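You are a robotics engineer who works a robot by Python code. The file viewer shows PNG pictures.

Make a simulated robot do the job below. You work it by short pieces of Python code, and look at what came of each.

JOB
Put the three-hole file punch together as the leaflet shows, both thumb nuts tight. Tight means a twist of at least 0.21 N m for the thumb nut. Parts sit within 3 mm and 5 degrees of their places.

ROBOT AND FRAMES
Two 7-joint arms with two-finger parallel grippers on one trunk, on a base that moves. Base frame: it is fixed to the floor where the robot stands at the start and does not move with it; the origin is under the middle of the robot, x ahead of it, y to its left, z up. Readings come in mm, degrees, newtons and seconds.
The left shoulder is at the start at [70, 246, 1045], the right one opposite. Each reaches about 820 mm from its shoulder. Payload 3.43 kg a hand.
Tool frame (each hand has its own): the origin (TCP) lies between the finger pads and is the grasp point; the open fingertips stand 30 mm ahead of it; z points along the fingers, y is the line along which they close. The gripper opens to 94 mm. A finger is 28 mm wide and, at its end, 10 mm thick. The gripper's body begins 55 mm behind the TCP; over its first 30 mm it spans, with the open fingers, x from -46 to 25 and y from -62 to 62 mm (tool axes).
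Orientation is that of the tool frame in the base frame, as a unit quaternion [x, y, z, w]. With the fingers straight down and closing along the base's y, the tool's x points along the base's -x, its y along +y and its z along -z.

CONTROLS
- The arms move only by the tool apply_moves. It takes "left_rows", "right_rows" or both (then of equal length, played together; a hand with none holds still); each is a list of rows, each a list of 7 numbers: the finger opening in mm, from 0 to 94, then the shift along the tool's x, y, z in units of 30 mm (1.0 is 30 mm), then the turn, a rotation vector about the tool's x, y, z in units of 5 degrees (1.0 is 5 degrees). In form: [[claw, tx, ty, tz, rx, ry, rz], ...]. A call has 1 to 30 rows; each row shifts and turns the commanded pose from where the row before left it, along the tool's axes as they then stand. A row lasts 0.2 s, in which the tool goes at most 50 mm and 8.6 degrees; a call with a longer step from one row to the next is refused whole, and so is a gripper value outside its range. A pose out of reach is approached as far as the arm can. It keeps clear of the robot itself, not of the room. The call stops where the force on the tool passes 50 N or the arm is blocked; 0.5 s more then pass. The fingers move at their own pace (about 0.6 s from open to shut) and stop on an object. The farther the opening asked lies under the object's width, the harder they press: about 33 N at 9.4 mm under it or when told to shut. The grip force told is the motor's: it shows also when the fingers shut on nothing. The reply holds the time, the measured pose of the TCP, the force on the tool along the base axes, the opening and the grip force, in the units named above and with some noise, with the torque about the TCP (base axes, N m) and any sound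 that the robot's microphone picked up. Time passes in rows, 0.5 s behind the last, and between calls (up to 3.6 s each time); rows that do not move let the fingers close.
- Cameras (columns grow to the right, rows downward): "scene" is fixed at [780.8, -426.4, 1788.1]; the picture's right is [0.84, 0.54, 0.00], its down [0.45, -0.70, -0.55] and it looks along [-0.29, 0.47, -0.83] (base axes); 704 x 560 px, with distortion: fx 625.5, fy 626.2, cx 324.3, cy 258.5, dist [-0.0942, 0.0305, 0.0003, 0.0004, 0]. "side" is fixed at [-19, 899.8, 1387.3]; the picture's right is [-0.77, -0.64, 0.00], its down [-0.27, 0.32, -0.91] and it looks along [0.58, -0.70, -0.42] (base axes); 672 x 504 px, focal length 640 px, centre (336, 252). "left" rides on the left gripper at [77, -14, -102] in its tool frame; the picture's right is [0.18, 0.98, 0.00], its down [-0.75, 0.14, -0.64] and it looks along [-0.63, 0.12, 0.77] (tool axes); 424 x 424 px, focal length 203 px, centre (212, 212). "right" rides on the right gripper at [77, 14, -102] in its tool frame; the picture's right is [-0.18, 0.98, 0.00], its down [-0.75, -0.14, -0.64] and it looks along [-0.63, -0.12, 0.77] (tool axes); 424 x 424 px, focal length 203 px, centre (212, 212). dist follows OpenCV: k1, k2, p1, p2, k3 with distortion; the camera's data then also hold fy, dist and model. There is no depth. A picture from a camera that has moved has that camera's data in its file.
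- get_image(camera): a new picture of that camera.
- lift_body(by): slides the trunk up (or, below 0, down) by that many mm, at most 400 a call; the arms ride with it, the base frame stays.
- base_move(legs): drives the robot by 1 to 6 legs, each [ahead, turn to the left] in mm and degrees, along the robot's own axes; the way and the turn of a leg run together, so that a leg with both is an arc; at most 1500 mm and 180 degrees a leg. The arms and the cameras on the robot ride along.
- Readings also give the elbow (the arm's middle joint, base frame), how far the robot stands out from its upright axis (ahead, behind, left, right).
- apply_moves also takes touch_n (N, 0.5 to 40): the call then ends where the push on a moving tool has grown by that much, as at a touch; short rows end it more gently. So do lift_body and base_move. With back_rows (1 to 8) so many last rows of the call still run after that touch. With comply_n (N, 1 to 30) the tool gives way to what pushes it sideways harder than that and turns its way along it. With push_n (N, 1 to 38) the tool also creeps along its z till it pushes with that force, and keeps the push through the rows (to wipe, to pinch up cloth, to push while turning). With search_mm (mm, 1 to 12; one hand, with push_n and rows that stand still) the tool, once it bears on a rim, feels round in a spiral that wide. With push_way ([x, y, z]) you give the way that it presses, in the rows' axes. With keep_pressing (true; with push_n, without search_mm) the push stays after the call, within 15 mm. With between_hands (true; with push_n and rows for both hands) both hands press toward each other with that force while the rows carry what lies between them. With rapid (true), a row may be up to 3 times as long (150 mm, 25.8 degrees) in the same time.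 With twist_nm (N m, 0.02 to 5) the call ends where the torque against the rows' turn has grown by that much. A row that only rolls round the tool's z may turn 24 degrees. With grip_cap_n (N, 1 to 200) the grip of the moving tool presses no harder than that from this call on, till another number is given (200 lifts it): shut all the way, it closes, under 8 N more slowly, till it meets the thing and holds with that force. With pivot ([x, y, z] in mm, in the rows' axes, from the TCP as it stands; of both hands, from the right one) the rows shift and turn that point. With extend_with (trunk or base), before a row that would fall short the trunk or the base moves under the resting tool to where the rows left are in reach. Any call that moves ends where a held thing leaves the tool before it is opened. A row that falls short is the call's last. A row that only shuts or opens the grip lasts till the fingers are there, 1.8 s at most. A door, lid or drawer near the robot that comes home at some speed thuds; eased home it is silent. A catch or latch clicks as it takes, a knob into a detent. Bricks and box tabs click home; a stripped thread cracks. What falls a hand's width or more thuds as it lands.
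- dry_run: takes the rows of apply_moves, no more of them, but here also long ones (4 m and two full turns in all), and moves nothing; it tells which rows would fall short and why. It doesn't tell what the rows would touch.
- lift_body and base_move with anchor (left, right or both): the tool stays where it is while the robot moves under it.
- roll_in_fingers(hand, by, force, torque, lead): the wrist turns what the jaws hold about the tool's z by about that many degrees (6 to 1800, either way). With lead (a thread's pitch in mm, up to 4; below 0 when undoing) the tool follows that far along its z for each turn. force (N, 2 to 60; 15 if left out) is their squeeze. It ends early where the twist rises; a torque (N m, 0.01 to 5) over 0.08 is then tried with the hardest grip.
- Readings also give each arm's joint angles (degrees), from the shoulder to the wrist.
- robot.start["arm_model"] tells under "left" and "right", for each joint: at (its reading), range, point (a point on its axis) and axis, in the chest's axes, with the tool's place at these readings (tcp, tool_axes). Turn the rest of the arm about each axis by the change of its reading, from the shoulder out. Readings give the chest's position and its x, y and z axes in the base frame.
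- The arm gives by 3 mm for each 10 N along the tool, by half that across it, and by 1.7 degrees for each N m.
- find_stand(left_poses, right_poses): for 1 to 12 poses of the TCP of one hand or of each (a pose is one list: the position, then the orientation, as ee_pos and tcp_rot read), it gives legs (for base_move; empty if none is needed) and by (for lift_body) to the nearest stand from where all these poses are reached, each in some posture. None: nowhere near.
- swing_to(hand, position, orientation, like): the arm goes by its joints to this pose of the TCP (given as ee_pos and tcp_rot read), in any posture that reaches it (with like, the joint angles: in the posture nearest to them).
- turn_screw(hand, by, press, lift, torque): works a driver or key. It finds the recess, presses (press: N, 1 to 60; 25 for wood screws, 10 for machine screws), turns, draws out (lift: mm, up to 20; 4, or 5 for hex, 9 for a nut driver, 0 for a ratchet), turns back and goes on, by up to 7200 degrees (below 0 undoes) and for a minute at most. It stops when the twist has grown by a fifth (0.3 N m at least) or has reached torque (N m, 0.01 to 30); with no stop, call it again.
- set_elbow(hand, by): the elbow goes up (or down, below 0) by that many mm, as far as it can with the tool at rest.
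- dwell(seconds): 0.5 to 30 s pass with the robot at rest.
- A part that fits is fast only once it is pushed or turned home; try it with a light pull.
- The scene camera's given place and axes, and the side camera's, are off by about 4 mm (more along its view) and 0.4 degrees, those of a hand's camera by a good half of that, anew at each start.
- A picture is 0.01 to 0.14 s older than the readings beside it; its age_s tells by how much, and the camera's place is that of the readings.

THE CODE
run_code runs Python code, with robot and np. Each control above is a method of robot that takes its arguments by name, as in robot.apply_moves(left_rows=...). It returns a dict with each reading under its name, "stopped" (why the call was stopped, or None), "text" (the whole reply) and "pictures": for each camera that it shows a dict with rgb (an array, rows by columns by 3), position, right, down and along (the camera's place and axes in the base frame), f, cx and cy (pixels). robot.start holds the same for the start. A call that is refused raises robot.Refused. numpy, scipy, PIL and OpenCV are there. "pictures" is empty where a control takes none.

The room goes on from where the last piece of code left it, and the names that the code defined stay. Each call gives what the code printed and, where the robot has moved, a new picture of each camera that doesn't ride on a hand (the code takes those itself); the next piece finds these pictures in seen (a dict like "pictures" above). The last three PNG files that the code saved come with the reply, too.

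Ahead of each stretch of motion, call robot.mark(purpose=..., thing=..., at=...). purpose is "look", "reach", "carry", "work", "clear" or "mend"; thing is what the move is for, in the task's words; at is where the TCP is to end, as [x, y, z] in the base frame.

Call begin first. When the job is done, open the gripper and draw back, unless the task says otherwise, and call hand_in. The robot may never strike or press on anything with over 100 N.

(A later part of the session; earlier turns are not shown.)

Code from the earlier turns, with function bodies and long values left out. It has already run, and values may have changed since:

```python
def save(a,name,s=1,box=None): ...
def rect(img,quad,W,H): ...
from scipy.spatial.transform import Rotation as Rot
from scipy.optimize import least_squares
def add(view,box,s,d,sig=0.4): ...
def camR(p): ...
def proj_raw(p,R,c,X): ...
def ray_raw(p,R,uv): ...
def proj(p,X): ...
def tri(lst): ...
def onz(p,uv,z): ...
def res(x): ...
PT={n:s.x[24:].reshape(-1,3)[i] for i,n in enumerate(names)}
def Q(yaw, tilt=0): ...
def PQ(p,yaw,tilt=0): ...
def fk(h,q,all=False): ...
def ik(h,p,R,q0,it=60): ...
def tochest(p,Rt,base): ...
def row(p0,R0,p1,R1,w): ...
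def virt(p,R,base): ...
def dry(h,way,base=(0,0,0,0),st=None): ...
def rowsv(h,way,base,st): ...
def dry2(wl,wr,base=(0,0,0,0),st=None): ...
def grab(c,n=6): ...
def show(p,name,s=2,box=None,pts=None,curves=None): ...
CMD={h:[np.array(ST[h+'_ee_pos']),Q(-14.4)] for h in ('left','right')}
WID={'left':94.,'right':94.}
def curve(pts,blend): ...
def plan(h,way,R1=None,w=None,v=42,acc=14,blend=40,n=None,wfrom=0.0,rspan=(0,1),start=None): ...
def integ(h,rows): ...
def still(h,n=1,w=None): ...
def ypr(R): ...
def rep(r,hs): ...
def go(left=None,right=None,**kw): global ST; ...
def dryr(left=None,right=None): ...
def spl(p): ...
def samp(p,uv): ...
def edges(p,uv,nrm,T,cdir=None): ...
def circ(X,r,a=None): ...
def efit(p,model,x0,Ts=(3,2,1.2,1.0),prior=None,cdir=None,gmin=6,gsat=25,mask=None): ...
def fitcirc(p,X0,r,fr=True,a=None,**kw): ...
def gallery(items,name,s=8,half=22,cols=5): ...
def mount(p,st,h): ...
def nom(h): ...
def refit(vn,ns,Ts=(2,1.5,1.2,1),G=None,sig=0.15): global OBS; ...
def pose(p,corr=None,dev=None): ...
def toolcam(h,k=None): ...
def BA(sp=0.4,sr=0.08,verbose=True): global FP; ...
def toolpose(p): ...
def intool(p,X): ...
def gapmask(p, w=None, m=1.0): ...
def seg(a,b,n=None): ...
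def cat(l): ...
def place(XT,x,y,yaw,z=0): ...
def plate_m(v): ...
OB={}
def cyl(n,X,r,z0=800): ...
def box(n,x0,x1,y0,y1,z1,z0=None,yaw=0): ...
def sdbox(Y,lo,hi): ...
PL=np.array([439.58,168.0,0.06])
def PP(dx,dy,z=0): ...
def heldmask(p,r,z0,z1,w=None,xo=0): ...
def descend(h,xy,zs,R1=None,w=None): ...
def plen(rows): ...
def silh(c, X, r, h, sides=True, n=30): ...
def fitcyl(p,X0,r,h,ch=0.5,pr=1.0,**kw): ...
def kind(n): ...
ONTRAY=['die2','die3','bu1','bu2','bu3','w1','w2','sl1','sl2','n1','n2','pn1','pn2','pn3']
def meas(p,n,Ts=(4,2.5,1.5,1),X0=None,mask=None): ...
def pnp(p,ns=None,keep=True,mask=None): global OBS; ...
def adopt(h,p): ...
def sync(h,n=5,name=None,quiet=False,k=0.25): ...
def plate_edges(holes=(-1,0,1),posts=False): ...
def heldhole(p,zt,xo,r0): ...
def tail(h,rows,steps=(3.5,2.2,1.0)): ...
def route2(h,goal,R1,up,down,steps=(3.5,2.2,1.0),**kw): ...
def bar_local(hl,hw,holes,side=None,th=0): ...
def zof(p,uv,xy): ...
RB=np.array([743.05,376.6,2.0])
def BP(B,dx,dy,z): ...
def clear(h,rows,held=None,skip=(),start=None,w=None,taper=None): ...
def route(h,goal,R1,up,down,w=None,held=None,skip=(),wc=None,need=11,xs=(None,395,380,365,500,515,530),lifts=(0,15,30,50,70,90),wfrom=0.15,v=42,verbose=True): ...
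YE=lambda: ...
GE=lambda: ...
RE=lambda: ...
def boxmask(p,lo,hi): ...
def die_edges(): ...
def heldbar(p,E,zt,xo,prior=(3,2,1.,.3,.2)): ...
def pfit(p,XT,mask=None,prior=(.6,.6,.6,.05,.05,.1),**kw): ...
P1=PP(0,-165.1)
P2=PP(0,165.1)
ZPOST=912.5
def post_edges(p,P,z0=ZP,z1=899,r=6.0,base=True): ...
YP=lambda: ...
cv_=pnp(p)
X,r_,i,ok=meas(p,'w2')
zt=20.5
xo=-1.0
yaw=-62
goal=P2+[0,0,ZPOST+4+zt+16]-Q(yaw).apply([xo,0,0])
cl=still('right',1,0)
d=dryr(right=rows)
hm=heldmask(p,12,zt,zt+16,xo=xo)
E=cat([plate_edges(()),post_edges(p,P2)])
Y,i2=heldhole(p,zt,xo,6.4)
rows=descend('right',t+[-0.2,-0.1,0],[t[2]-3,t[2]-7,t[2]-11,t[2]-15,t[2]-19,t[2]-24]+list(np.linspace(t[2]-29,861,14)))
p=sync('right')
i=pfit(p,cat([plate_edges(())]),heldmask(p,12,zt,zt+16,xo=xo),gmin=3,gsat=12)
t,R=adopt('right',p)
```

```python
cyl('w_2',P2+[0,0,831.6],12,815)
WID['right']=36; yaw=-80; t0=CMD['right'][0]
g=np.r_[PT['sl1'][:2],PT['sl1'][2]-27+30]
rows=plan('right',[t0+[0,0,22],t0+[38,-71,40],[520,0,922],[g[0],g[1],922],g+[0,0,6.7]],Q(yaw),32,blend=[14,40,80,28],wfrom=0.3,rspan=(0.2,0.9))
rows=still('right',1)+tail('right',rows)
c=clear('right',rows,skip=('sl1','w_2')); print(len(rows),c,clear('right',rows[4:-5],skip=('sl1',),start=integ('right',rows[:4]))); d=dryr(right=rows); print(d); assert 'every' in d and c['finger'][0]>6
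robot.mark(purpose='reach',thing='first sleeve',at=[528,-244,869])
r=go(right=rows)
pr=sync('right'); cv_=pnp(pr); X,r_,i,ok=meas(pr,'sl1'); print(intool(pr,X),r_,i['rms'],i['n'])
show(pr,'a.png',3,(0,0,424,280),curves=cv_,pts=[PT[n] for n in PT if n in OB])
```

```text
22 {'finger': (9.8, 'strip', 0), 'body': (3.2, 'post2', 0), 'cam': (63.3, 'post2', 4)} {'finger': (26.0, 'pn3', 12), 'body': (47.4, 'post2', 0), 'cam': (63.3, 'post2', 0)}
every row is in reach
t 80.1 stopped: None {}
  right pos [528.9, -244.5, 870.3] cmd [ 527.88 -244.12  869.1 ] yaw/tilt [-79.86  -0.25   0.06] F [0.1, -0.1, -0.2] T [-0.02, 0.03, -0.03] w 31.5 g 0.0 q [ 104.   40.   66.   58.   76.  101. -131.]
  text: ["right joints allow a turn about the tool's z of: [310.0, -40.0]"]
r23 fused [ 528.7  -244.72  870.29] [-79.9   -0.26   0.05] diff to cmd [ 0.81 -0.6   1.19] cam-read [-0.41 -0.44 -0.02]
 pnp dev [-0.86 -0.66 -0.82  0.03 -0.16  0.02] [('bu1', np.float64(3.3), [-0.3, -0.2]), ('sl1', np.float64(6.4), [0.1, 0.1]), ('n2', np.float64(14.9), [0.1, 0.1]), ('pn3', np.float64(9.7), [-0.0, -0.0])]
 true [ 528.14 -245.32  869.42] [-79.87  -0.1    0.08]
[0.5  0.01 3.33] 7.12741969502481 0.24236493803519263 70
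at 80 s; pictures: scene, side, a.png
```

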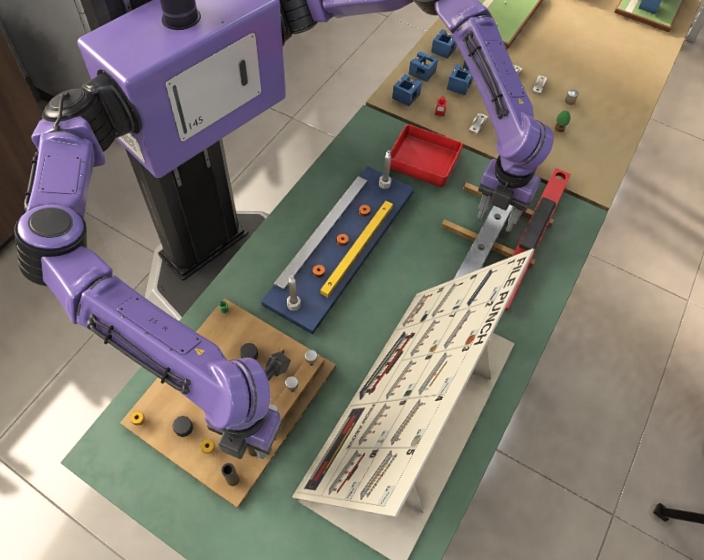

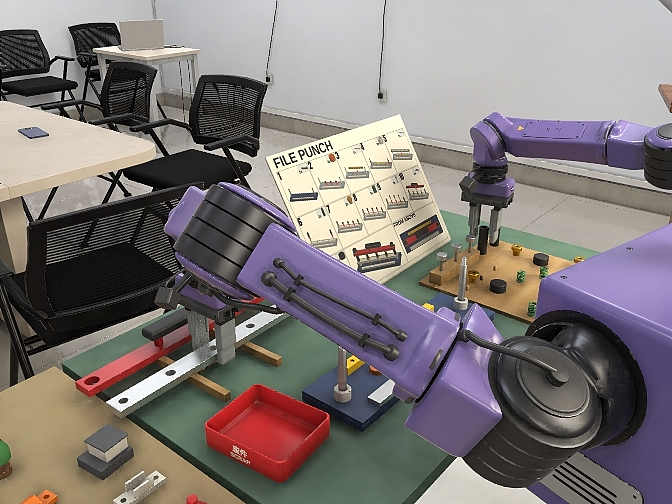

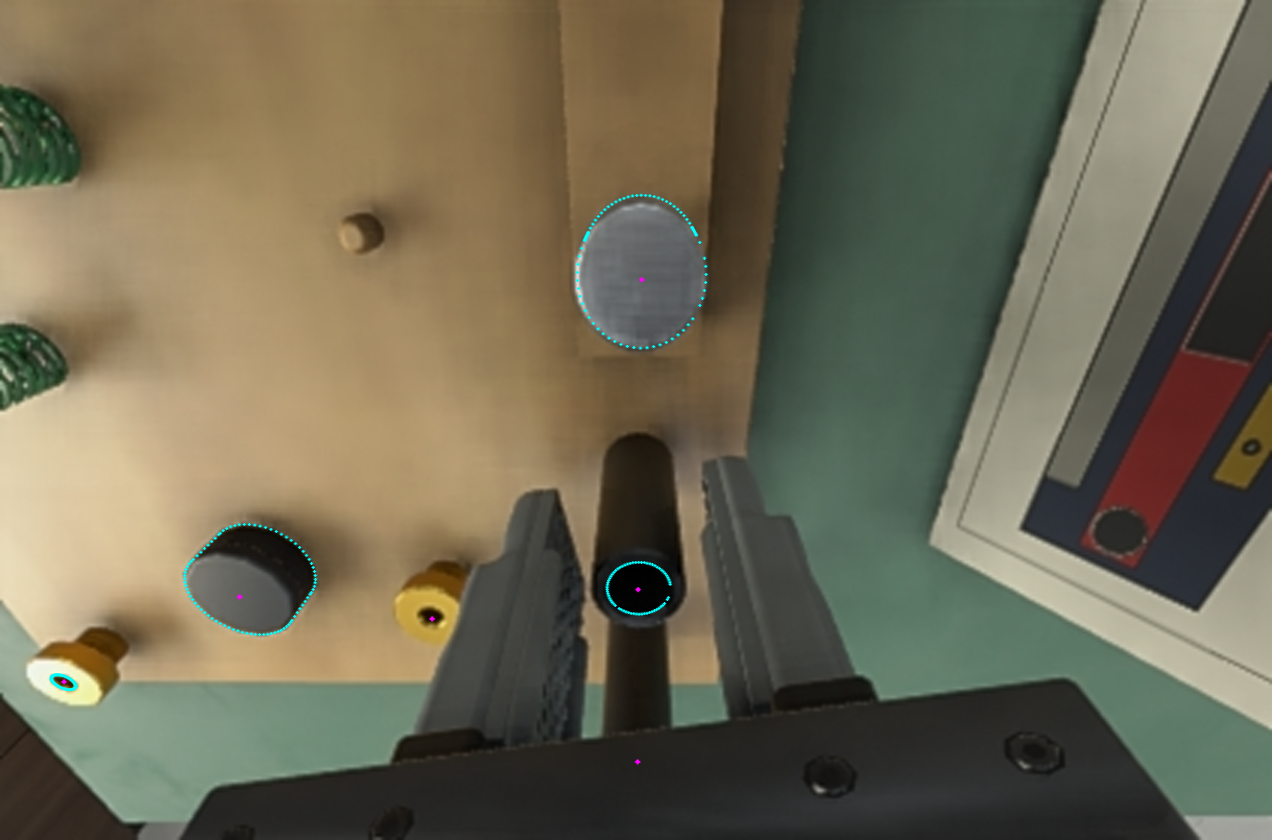

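```python
OB.pop('guide')
zt=20.25; xo=0.7; yaw=-90+PL[2]
goal=PP(0,0,ZPOST+9+zt+12)-Q(yaw).apply([xo,0,0]); t0=CMD['left'][0]
cl=still('left',1,0); WID['left']=0
hb=([xo-182,-17,zt],[xo+182,17,zt+12])
rows=plan('left',[t0+[0,0,55],[535,300,972],goal+[0,0,20],goal+[0,0,6.7]],Q(yaw),blend=[38,70,12],v=36,acc=11,rspan=(.2,.9))
rows=cl+tail('left',rows)
print(len(rows),clear('left',rows[3:-3],hb,w=34,start=integ('left',rows[:3]))); d=dryr(left=rows); print(d); assert 'every' in d
```

```text
18 {'finger': (29.7, 'handle', 0), 'body': (73.6, 'handle', 0), 'cam': (119.0, 'handle', 0), 'held': (15.6, 'post2', 11)}
every row is in reach
at 80 s; pictures: scene, side
```

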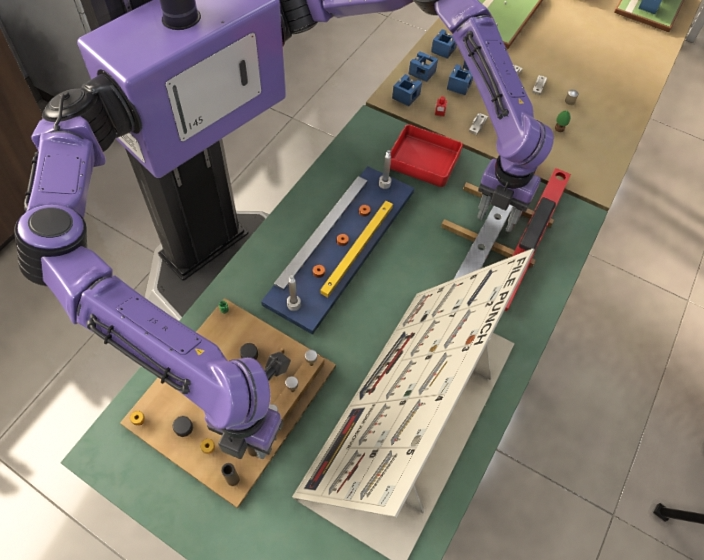

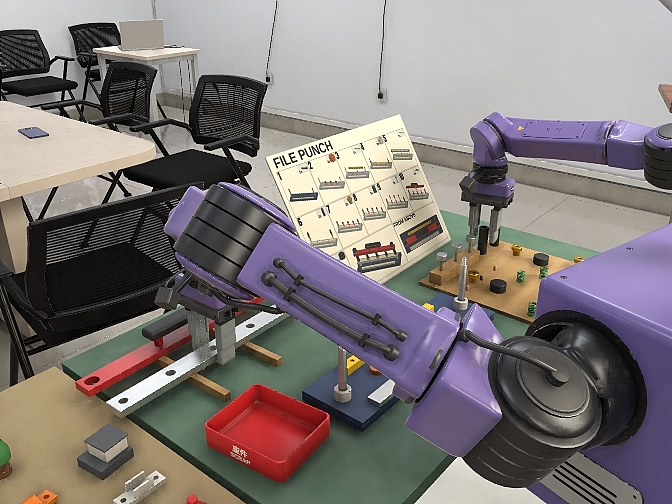

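```python
robot.mark(purpose='carry',thing='guide bar',at=[440,167,864])
r=go(left=rows,grip_cap_n=200)
p=sync('left')
E=cat([plate_edges(()),YP()])
i=pfit(p,E,boxmask(p,*hb),gmin=4,gsat=15,prior=(.6,.6,.6,.02,.02,.1)); t,R=adopt('left',p); print(t,ypr(R))
o,Rb,v,i2=heldbar(p,GE(),zt,xo,prior=(3,2,1,.2,.1))
print('holes',o+Rb.apply([0,165,-12]),o+Rb.apply([0,-165,-12]),'posts',P2,P1)
show(p,'a.png',3,(0,0,424,280),curves=[i['X'],i2['X']])
sc=grab('scene',6); sd=grab('side',6)
for q,nm in ((sc,'b.png'),(sd,'c.png')):
    u,v_=proj(q,o)[0]; show(q,nm,6,(u-100,v_-95,u+100,v_+105),pts=[P1+[0,0,ZPOST],P2+[0,0,ZPOST],o+Rb.apply([0,165,0]),o+Rb.apply([0,-165,0])])
```

```text
t 84.4 stopped: None {}
  left pos [440.6, 167.9, 952.5] cmd [439.58 167.3  953.75] yaw/tilt [-90.     0.16   0.  ] F [-0.2, -0.7, -2.9] T [0.0, 0.01, -0.02] w 34.0 g 33.2 q [142.  11.  50. 100. -16. -78.   4.]
  text: ["left joints allow a turn about the tool's z of: [240.0, -150.0]"]
l24 fused [440.52 167.5  953.27] [-89.99   0.17   0.01] diff to cmd [ 0.94  0.2  -0.48] cam-read [-0.16 -0.8   1.53]
 pfit dev [-0.81 -0.   -0.08 -0.    0.    0.07] rms 0.28 195
[439.8  167.52 953.19] [-89.92   0.17   0.01]
 held bar [ 0.8   0.05 -0.16 20.05 -0.53] 0.33 224 centre [439.91 168.32 933.13] yaw/pitch/roll [ 0.24 -0.52 -0.17]
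holes [439.26 333.2  919.64] [440.63   3.22 922.63] posts [439.41 333.1    0.  ] [439.75   2.9    0.  ]
at 84 s; pictures: scene, side, a.png, b.png, c.png
```

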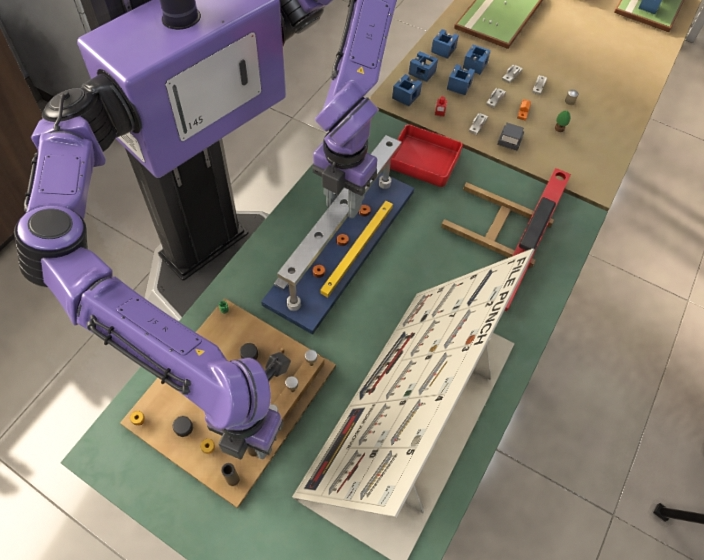

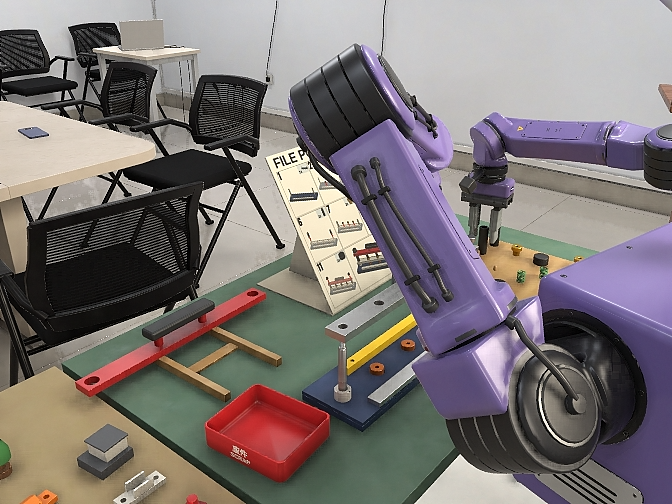

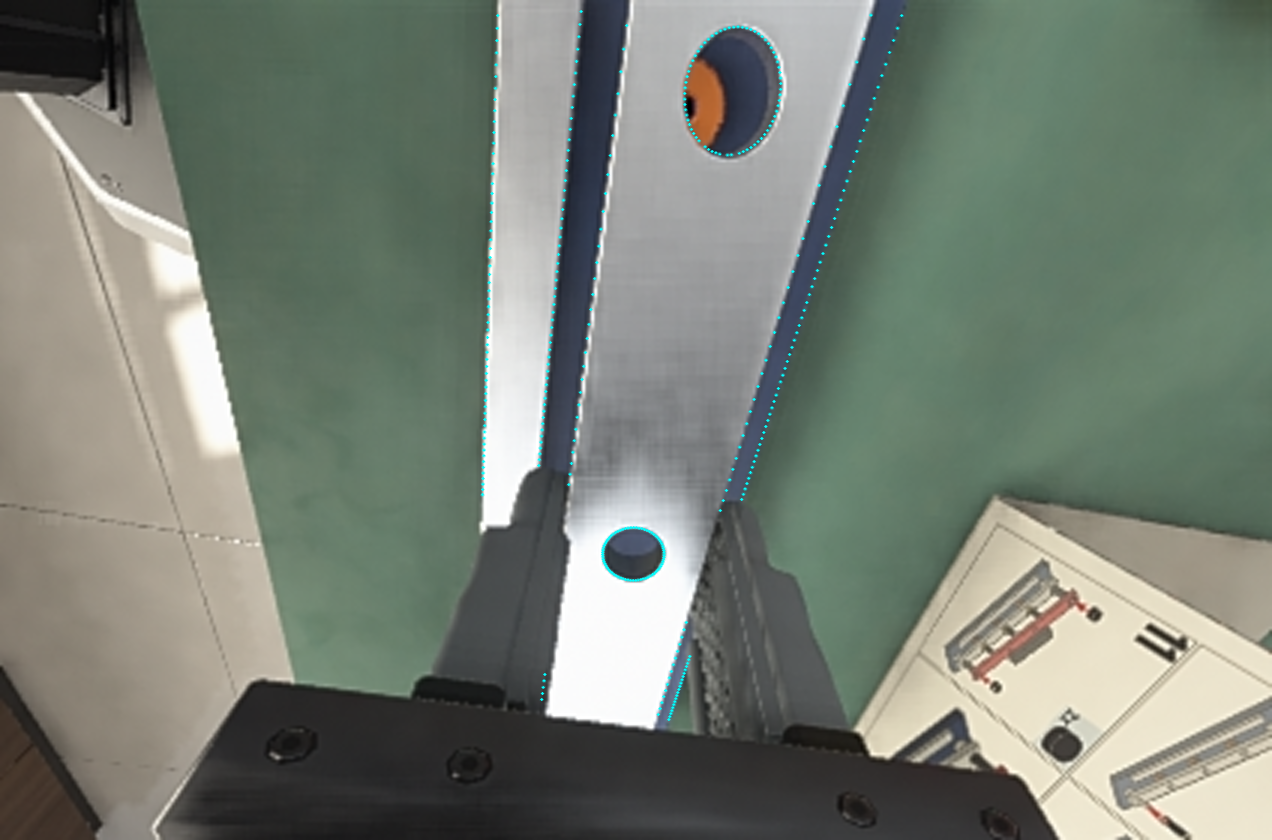

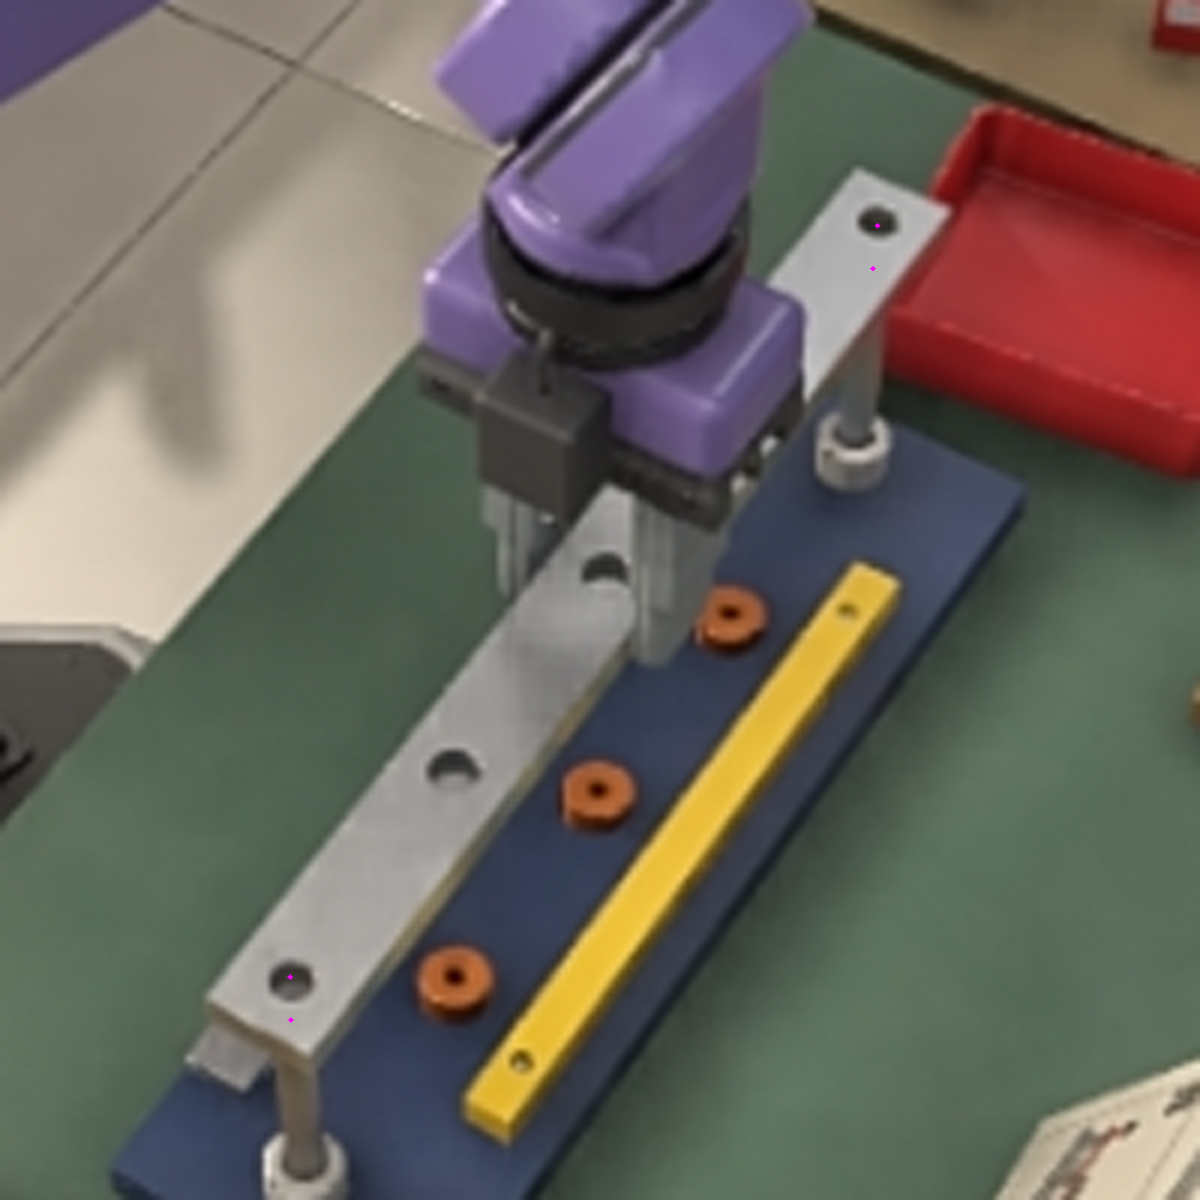

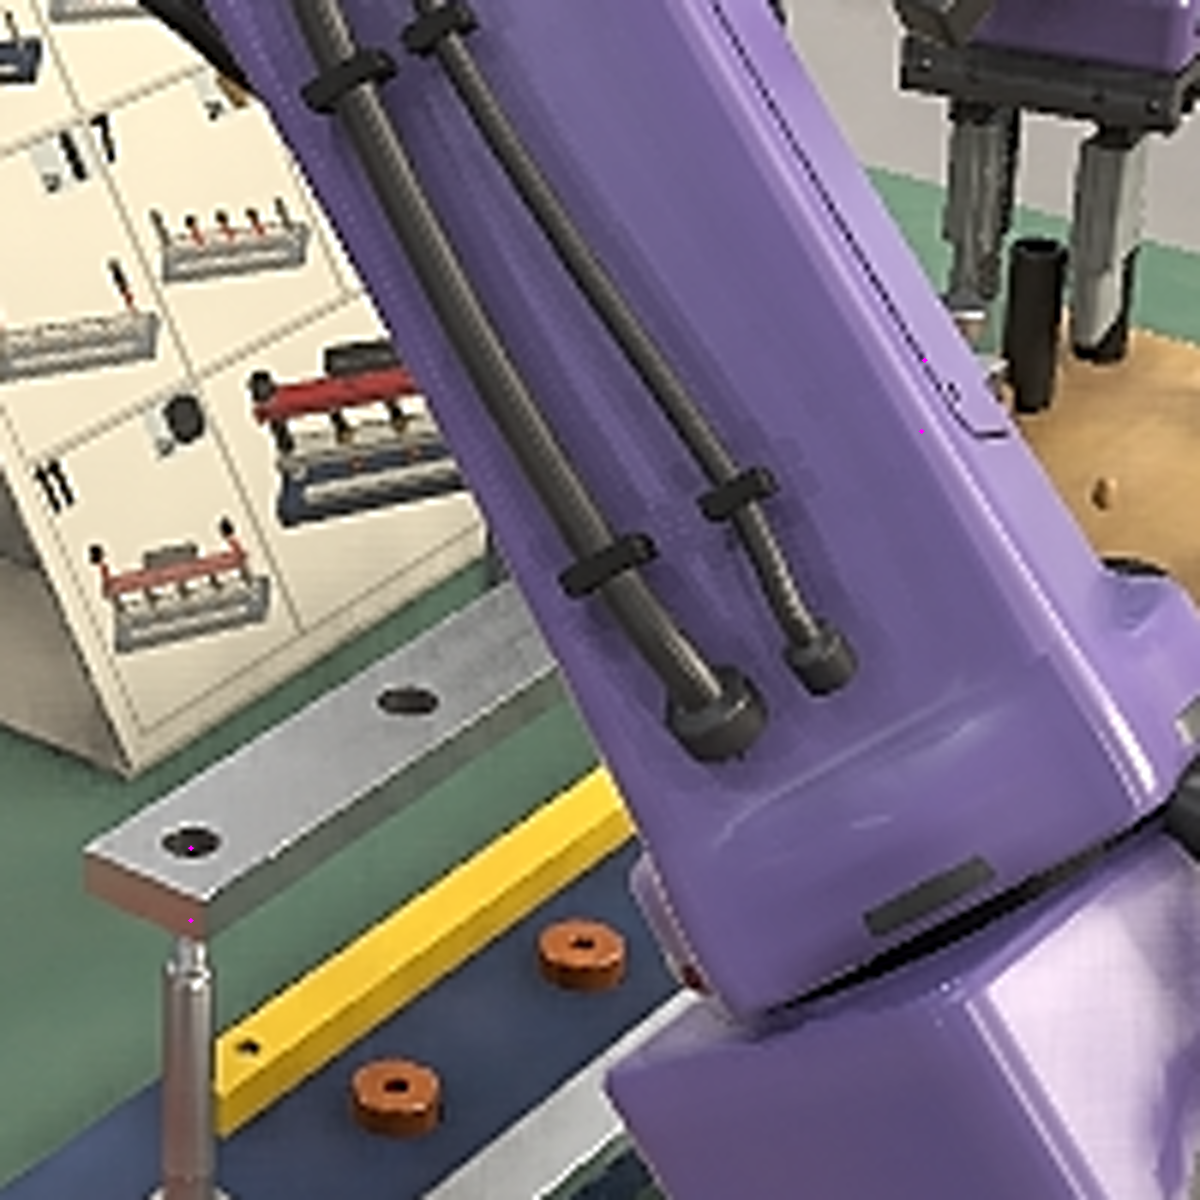

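```python
def multifit(views,E,x0,prior,Ts=(1.5,1,1),gmin=6,gsat=25):
    x=np.array(x0,float); X,Tn=E
    def m(v):
        Rb=Rot.from_euler('ZX',[v[3],v[4]],degrees=True); return Rb.apply(X)+v[:3],Rb.apply(Tn)
    for T in Ts:
        Xw,Tw=m(x); D=[]
        for q,mk in views:
            uv=proj(q,Xw); tg=proj(q,Xw+.05*Tw)-uv; tg/=np.linalg.norm(tg,axis=1)[:,None]; n=np.stack([-tg[:,1],tg[:,0]],1)
            e,g=edges(q,uv,n,T); D.append((q,e,n,np.clip((g-gmin)/(gsat-gmin),0,1)*mk(X)))
        f=lambda v: np.r_[np.concatenate([np.sum((proj(q,m(v)[0])-e)*n,1)*np.sqrt(w)/.25 for q,e,n,w in D]),(v-x0)/np.array(prior)]
        x=least_squares(f,x,loss='cauchy').x
    return x,Rot.from_euler('ZX',x[3:5],degrees=True),[m(x)[0][d[3]>.3] for d in D]
x,Rb2,cv_=multifit([(sc,lambda X:(X[:,1]<-25)|(X[:,1]>135)),(sd,lambda X:X[:,1]>50)],GE(),np.r_[o,0.1,0],[2,2,2,1,.5])
print(x,'holes',x[:3]+Rb2.apply([0,165,-12]),x[:3]+Rb2.apply([0,-165,-12]))
for q in (sc,sd):
    for P_,k in ((P1,-165),(P2,165)):
        if q is sd and k<0: continue
        X,r_,ii=fitcirc(q,x[:3]+Rb2.apply([0,k,0]),6.2,Ts=(1.2,1,.8)); print(q['cam'],k,X,r_)
        xx,ii=efit(q,lambda y:post_edges(q,np.r_[y,0],z0=838,z1=880,base=False),P_[:2],Ts=(1.2,1),prior=[1,1]); print('   post',xx,ii['rms'])
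```

```text
[439.94 168.36 932.68   0.27   0.15] holes [439.17 333.38 921.1 ] [440.71   3.39 920.26]
scene -165 [440.81   3.34 932.26] 6.117080264874892
   post [439.58   3.19] 0.31959141782288497
scene 165 [439.16 333.4  933.1 ] 6.110683483663231
   post [439.79 333.25] 0.27972069318384646
side 165 [439.11 333.32 933.1 ] 6.302667403619386
   post [439.27 333.68] 0.2794106833979825
at 84 s; pictures: none, as the robot has not moved
```

```python
t,R=CMD['left']; zs=831.6+32.25
R1=Rot.from_euler('z',-0.2,degrees=True)*R
rows=descend('left',t+[-0.35,-0.3,0],[t[2]-4,t[2]-8,t[2]-12,t[2]-16,t[2]-20,t[2]-24,t[2]-28]+list(np.linspace(t[2]-33,zs+4,12))+[zs+1,zs-1,zs-3,zs-4.5],R1)
r=go(left=rows,touch_n=8)
p=sync('left'); i=pfit(p,E,boxmask(p,*hb),gmin=4,gsat=15,prior=(.6,.6,.6,.02,.02,.1)); t,R=adopt('left',p); print(t,ypr(R))
o,Rb,v,i2=heldbar(p,GE(),zt,xo,prior=(3,2,1,.2,.1))
sc=grab('scene',6); sd=grab('side',6)
for q,nm in ((sc,'b.png'),(sd,'c.png')):
    u,v_=proj(q,o)[0]; show(q,nm,5,(u-100,v_-95,u+100,v_+105))
```

```text
t 89.8 stopped: stopped in row 23 (left hand): the force on the tool changed by as much as was asked; the commanded pose now lies on the row's line, as far along as the tool got {}
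  left pos [439.9, 166.6, 864.6] cmd [439.9 166.6 864.6] yaw/tilt [-90.16   0.24  -0.08] F [0.5, 0.1, -2.0] T [0.17, -0.01, -0.05] w 34.0 g 33.1 q [135.   7.  46. 103. -27. -64.   4.]
  text: ["left joints allow a turn about the tool's z of: [240.0, -120.0]", "stopped in row 23 (left hand): the force on the tool changed by as much as was asked; the commanded pose now lies on the row's line, as far along as the tool got"]
l25 fused [439.57 166.06 864.91] [-90.12   0.2   -0.1 ] diff to cmd [-0.33 -0.54  0.31] cam-read [-0.65 -1.08  0.61]
 pfit dev [-0.46  0.25 -0.88  0.    0.    0.01] rms 0.33 249
[439.12 166.32 864.03] [-90.12   0.2   -0.1 ]
 held bar [ 0.63  0.12 -0.19 20.2   0.  ] 0.27 226 centre [439.31 166.91 843.83] yaw/pitch/roll [ 0.08 -0.09 -0.2 ]
at 90 s; pictures: scene, side, b.png, c.png
```

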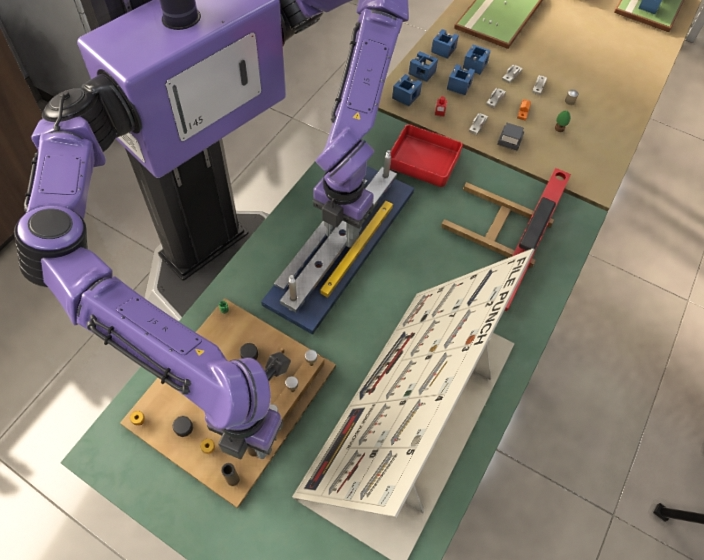

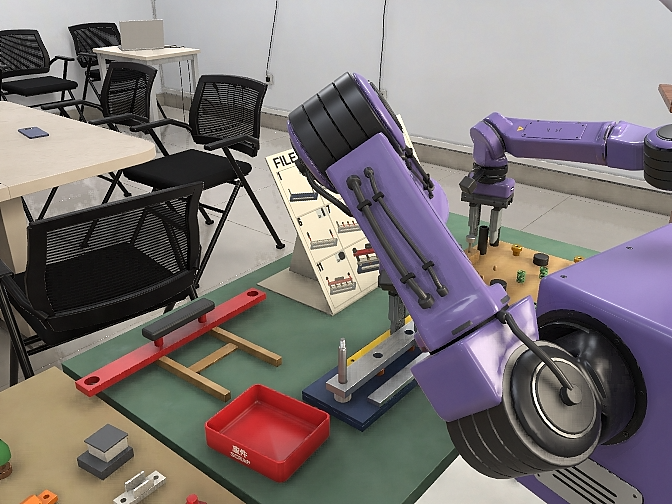

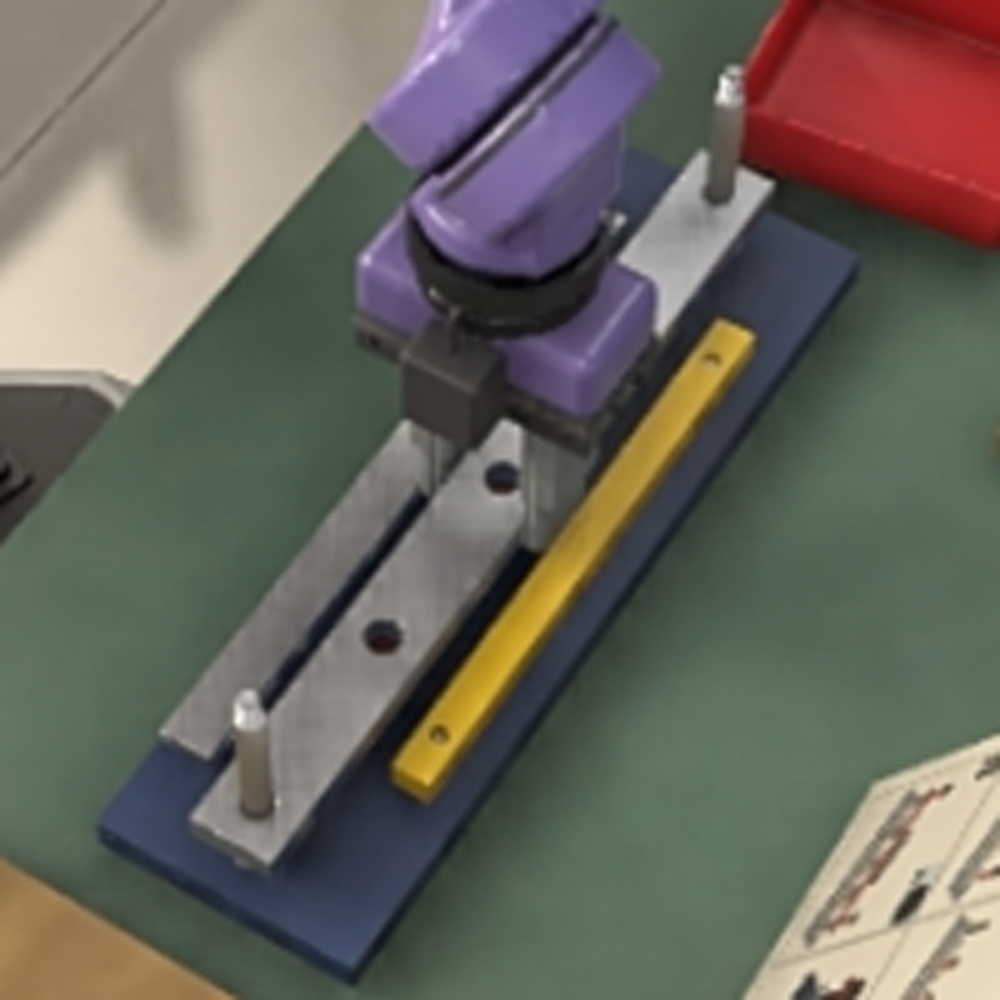

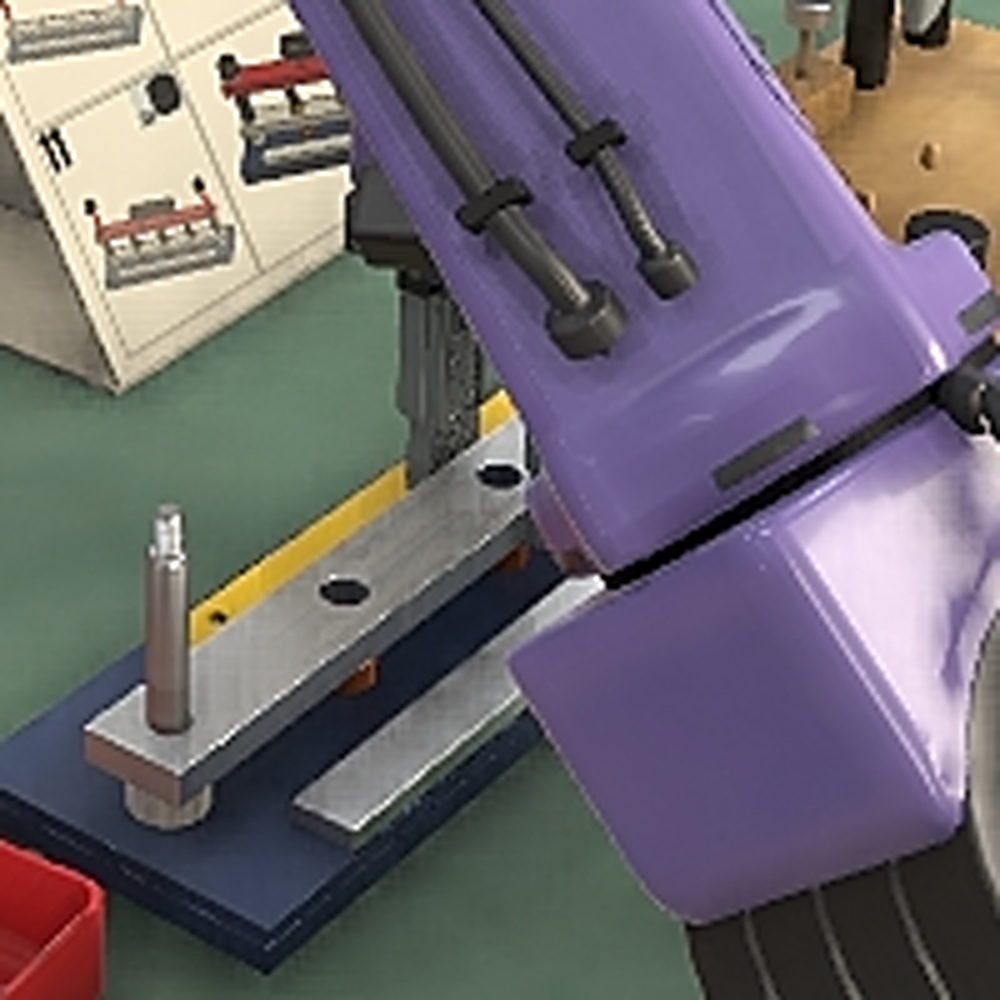

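```python
for n in ('d_h1','d_h2','d_h3','w_1','w_2','sl1'): OB.pop(n)
ONTRAY.remove('sl1'); box('guide2',422.5,456.7,-14,350,843.7)
WID['left']=44
gL=BP(RB,0,0,823.75-10+30)
Lr=still('left',1)+route2('left',gL,Q(-88),35,68,w=50,skip=('guide2','red'),xs=(None,))
zt=3.3; xo=1.0; yaw=-75
goal=P1+[0,0,ZPOST+4+zt+61]-Q(yaw).apply([xo,0,0])
cl=still('right',1,0); WID['right']=0
Rr=cl+route2('right',goal,Q(yaw),70,20,held=([-9,-9,zt],[9,9,zt+61]),wc=18,xs=(None,),lifts=(0,10,20,30))
d=dryr(Lr,Rr); print(d); assert 'every' in d
robot.mark(purpose='carry',thing='first sleeve',at=[440,2,908])
r=go(Lr,Rr,grip_cap_n=22)
pl=sync('left'); show(pl,'c.png',3,(0,0,424,280),pts=[BP(RB,17,y,823.75) for y in range(-60,100,10)]+[BP(RB,-17,y,823.75) for y in range(-60,100,10)])
GP=np.array([439.4,167.4,0.08]); ZG_=843.7
def guide_edges(holes=(-1,0,1),z=None): return place(bar_local(182,17.1,[(k*83.05,7.27) for k in holes]),*GP,z or ZG_)
sc=grab('scene',6); sd=grab('side',6)
x,_,cv_=multifit([(sc,lambda X:X[:,1]>-120)],bar_local(182,17.1,[(k*83.05,7.27) for k in (-1,0,1)]),np.r_[GP[:2],ZG_,GP[2],0],[2,2,.05,1,.01]); print('guide',x)
p=sync('right'); hm=heldmask(p,9,zt,zt+61,xo=xo)
def notunder(p,f,lo,hi):
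    c=pose(p)[1]
    def g(X,uv):
        ok=f(X,uv)
        for s in np.linspace(0.5,0.995,80): ok[sdbox(c+(X-c)*s,lo,hi)<(1.2 if s<.97 else -0.3)]=0
        return ok
    return g
def scene_mask(p,f): return notunder(p,notunder(p,f,[422.5,-14,831.6],[456.5,349,843.2]),[465.5,48,815],[481.5,288,829.2])
E=cat([plate_edges(()),YP(),post_edges(p,P1,z0=844.5)])
i=pfit(p,E,scene_mask(p,hm),gmin=3,gsat=12); t,R=adopt('right',p); print(t,ypr(R))
def heldtube(p,zt,xo,r,h,rh=None,ch=0.4,ptilt=1.0):
    t,R=toolpose(p); c=toolcam(p['cam'])[1]; F=np.diag([1,1,-1.])
    def m(v):
        X,Tn=silh(c@F,[0,0,-(zt+ch)],v[3],h-2*ch)
        if rh: X,Tn=cat([(X,Tn),circ([0,0,-zt],v[4])])
        X=X@F; Tn=Tn@F; X=X+np.stack([v[0]+np.radians(v[2])*(X[:,2]-zt),v[1]+0*X[:,0],0*X[:,0]],1)
        return t+R.apply(X),R.apply(Tn)
    v,i=efit(p,m,[xo,0,0,r,rh or 0],Ts=(3,2,1.2,1),prior=[2,.3,ptilt,.1,.3],gmin=3,gsat=12,mask=gapmask(p,m=.5))
    B=t+R.apply([v[0]+np.radians(v[2])*h,v[1],zt+h]); print(' held tube',v,round(i['rms'],2),i['n'],'bottom',B,'top',t+R.apply([v[0],v[1],zt])); return B,v,i
B,v,i2=heldtube(p,zt,xo,9,61,6.6); print(P1)
show(p,'a.png',3,(0,0,424,280),curves=[i['X'],i2['X']]); show(p,'b.png',8,(165,100,265,225),curves=[i['X'],i2['X']])
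```

```text
route 439 14 rows {'finger': (11.3, 'handle', 11), 'body': (57.9, 'handle', 13), 'cam': (81.3, 'post2', 3)} [[439.0, 166.0, 899.0], [743.0, 377.0, 912.0], [743.0, 377.0, 850.0]]
route 333 11 rows {'finger': (31.9, 'rack', 0), 'body': (68.4, 'sl2', 0), 'cam': (96.6, 'pn2', 0), 'held': (16.6, 'pn3', 3)} [[528.0, -245.0, 939.0], [440.0, 2.0, 1001.0], [440.0, 2.0, 988.0]]
every row is in reach
t 94.5 stopped: None {}
  left pos [743.3, 378.2, 842.9] cmd [743.05 376.6  843.75] yaw/tilt [-88.06   0.08   0.08] F [-0.7, 0.2, 0.4] T [-0.01, 0.0, 0.02] w 50.0 g 0.0 q [101.  16.  40.  30. -15. -94. -41.]
  right pos [440.3, 2.8, 982.3] cmd [440.01   1.93 980.8 ] yaw/tilt [-74.89  -0.25   0.05] F [0.3, 0.1, -0.6] T [0.0, -0.02, 0.03] w 19.5 g 19.5 q [118.  39.  76. 100.  76. 112. -98.]
  text: ["left joints allow a turn about the tool's z of: [140.0, -220.0]", "right joints allow a turn about the tool's z of: [300.0, -70.0]"]
l26 fused [743.39 378.31 843.15] [-88.05   0.06   0.05] diff to cmd [ 0.34  1.71 -0.6 ] cam-read [0.18 0.23 0.51]
guide [439.34 167.73 843.7    0.16   0.  ]
r27 fused [440.96   2.52 982.05] [-74.82  -0.23   0.06] diff to cmd [0.94 0.59 1.25] cam-read [ 1.31 -0.55 -0.49]
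 pfit dev [-1.99 -0.27 -0.84 -0.01 -0.29  0.35] rms 0.27 376
[439.95   2.27 981.25] [-74.46   0.05   0.05]
 held tube [ 0.45  0.02 -0.31  9.67  6.97] 0.3 139 bottom [440.     2.44 916.95] top [439.85   2.71 977.95]
[439.75   2.9    0.  ]
at 94 s; pictures: scene, side, c.png, a.png, b.png
```

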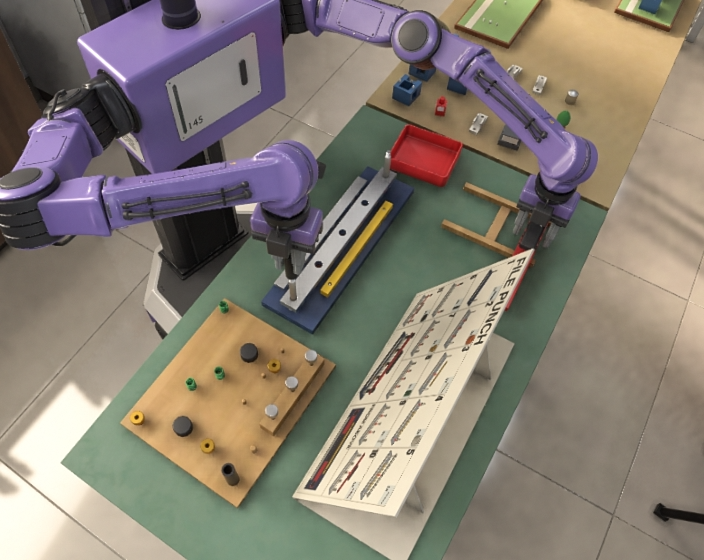

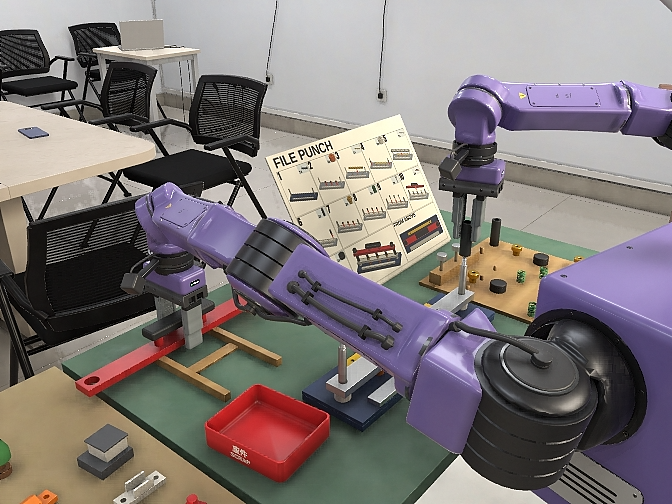

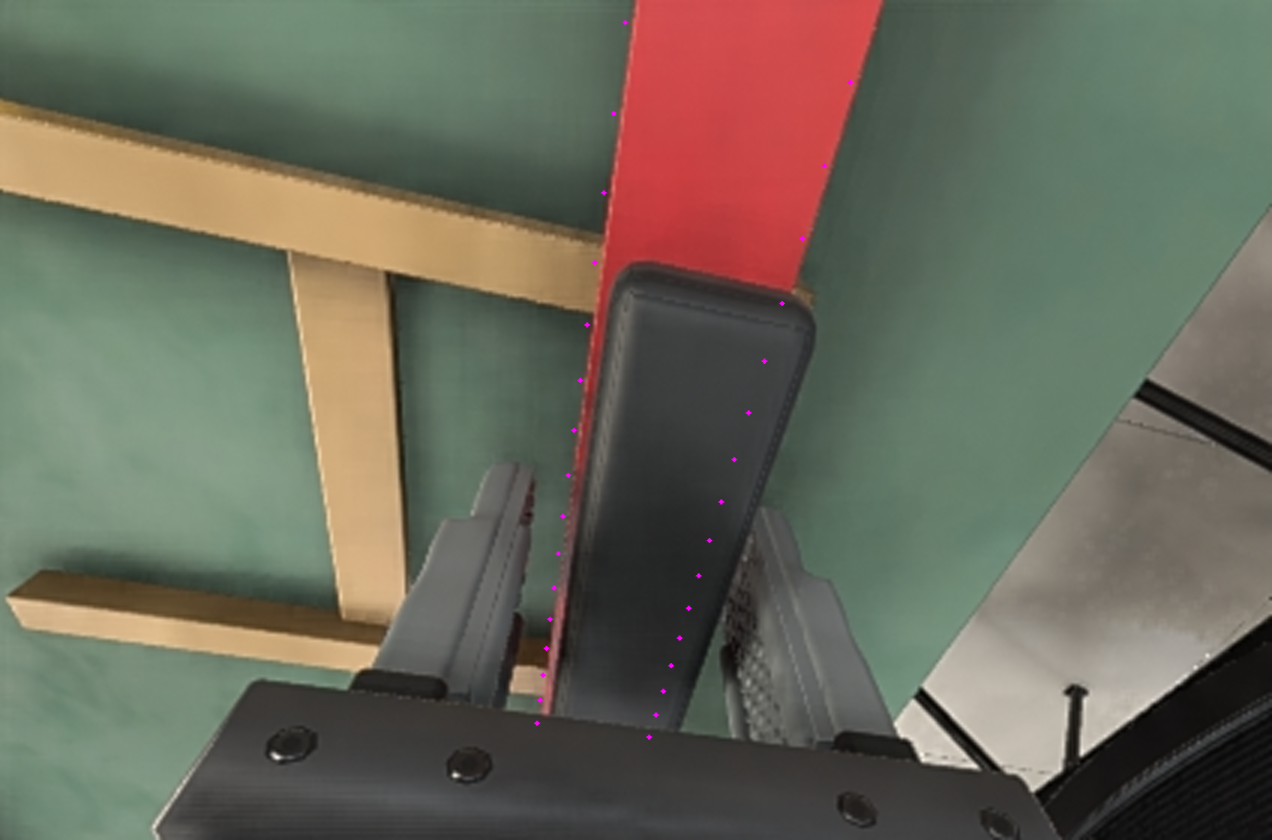

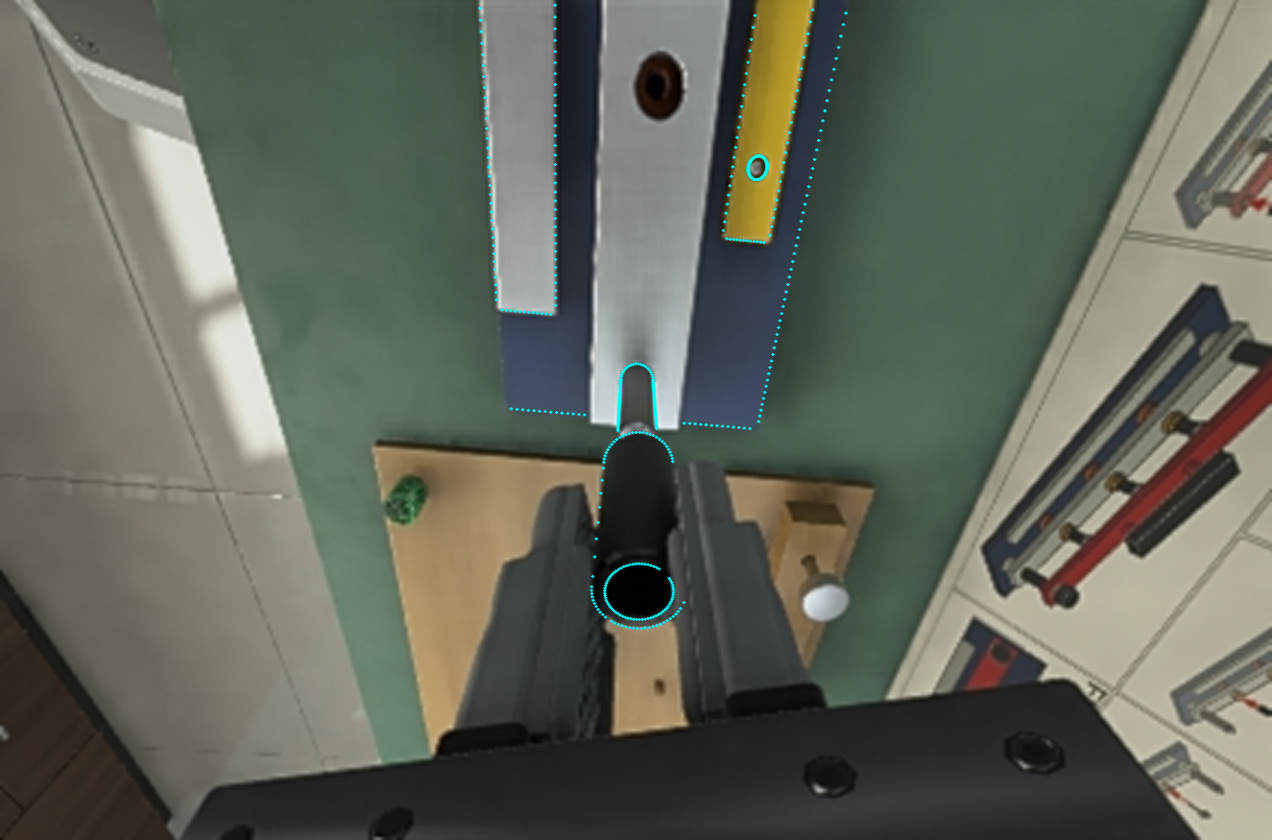

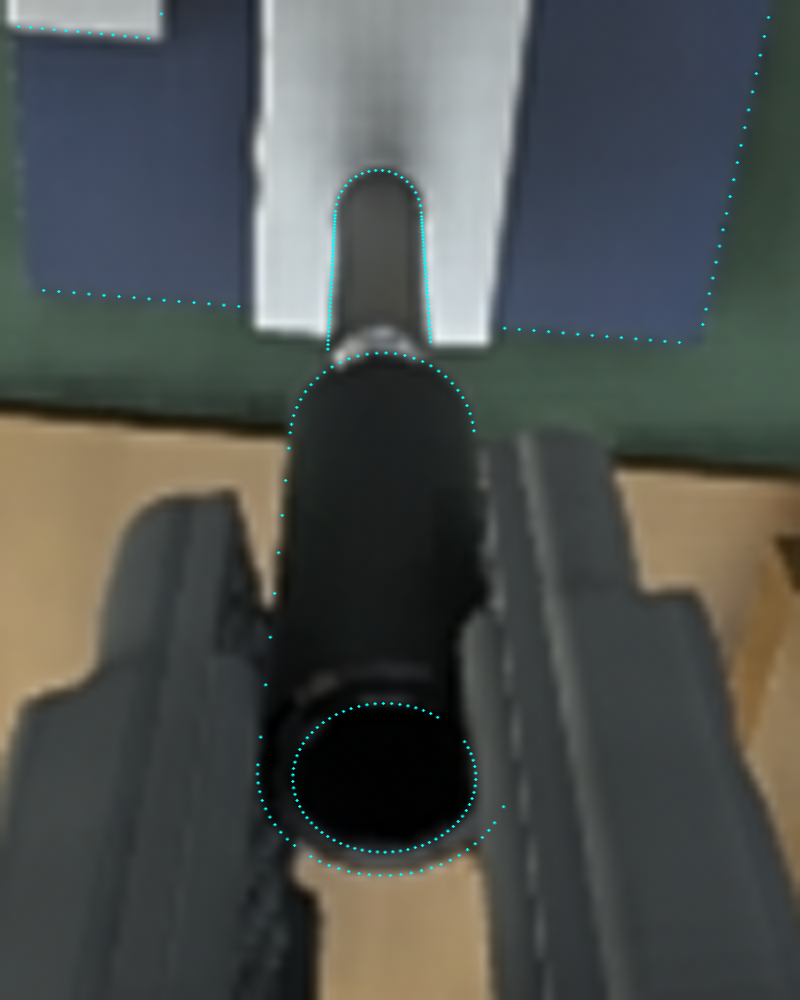

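```python
t=CMD['right'][0]; zs=ZG_+zt+61
def slide(t,zs,first=(3,7,11,15,19,24)): return [t[2]-d for d in first]+list(np.linspace(t[2]-first[-1]-5,zs+4,max(2,int((t[2]-first[-1]-9-zs)/4.8)+2)))+[zs+1,zs-1,zs-3,zs-4.5]
rows=descend('right',t+[-0.2,0.4,0],slide(t,zs))
r=go(right=rows,touch_n=6)
p=sync('right'); i=pfit(p,cat([plate_edges(()),YP()]),scene_mask(p,heldmask(p,10,zt,zt+61,xo=xo)),gmin=3,gsat=12); t,R=adopt('right',p); print(t,ypr(R),zs)
B,v,i2=heldtube(p,zt,xo,9.7,61,None)
show(p,'a.png',3,(0,0,424,280),curves=[i['X'],i2['X']])
sd=grab('side',4); u,v_=proj(sd,P1+[0,0,880])[0]; show(sd,'b.png',8,(u-45,v_-55,u+45,v_+45))
```

```text
t 99.3 stopped: stopped in row 20 (right hand): the force on the tool changed by as much as was asked; the commanded pose now lies on the row's line, as far along as the tool got {}
  right pos [440.8, 2.2, 907.2] cmd [440.8   2.2 907.2] yaw/tilt [-74.89  -0.25   0.05] F [1.0, 0.1, 0.1] T [0.0, 0.0, -0.05] w 19.5 g 19.2 q [111.  41.  74. 104.  73. 102. -92.]
  text: ["right joints allow a turn about the tool's z of: [300.0, -80.0]", "stopped in row 20 (right hand): the force on the tool changed by as much as was asked; the commanded pose now lies on the row's line, as far along as the tool got"]
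r28 fused [441.02   2.15 907.23] [-74.81  -0.23   0.07] diff to cmd [ 0.22 -0.05  0.03] cam-read [ 0.43 -0.1   0.07]
 pfit dev [-4.58 -0.16 -0.47 -0.   -0.99  0.26] rms 0.39 249
[438.56   2.02 906.88] [-74.54   0.76   0.07] 908.0
 held tube [ 0.69 -0.03 -0.55  9.69  0.  ] 0.27 68 bottom [439.35   2.19 842.58] top [438.39   2.68 903.57]
at 99 s; pictures: scene, side, a.png, b.png
```

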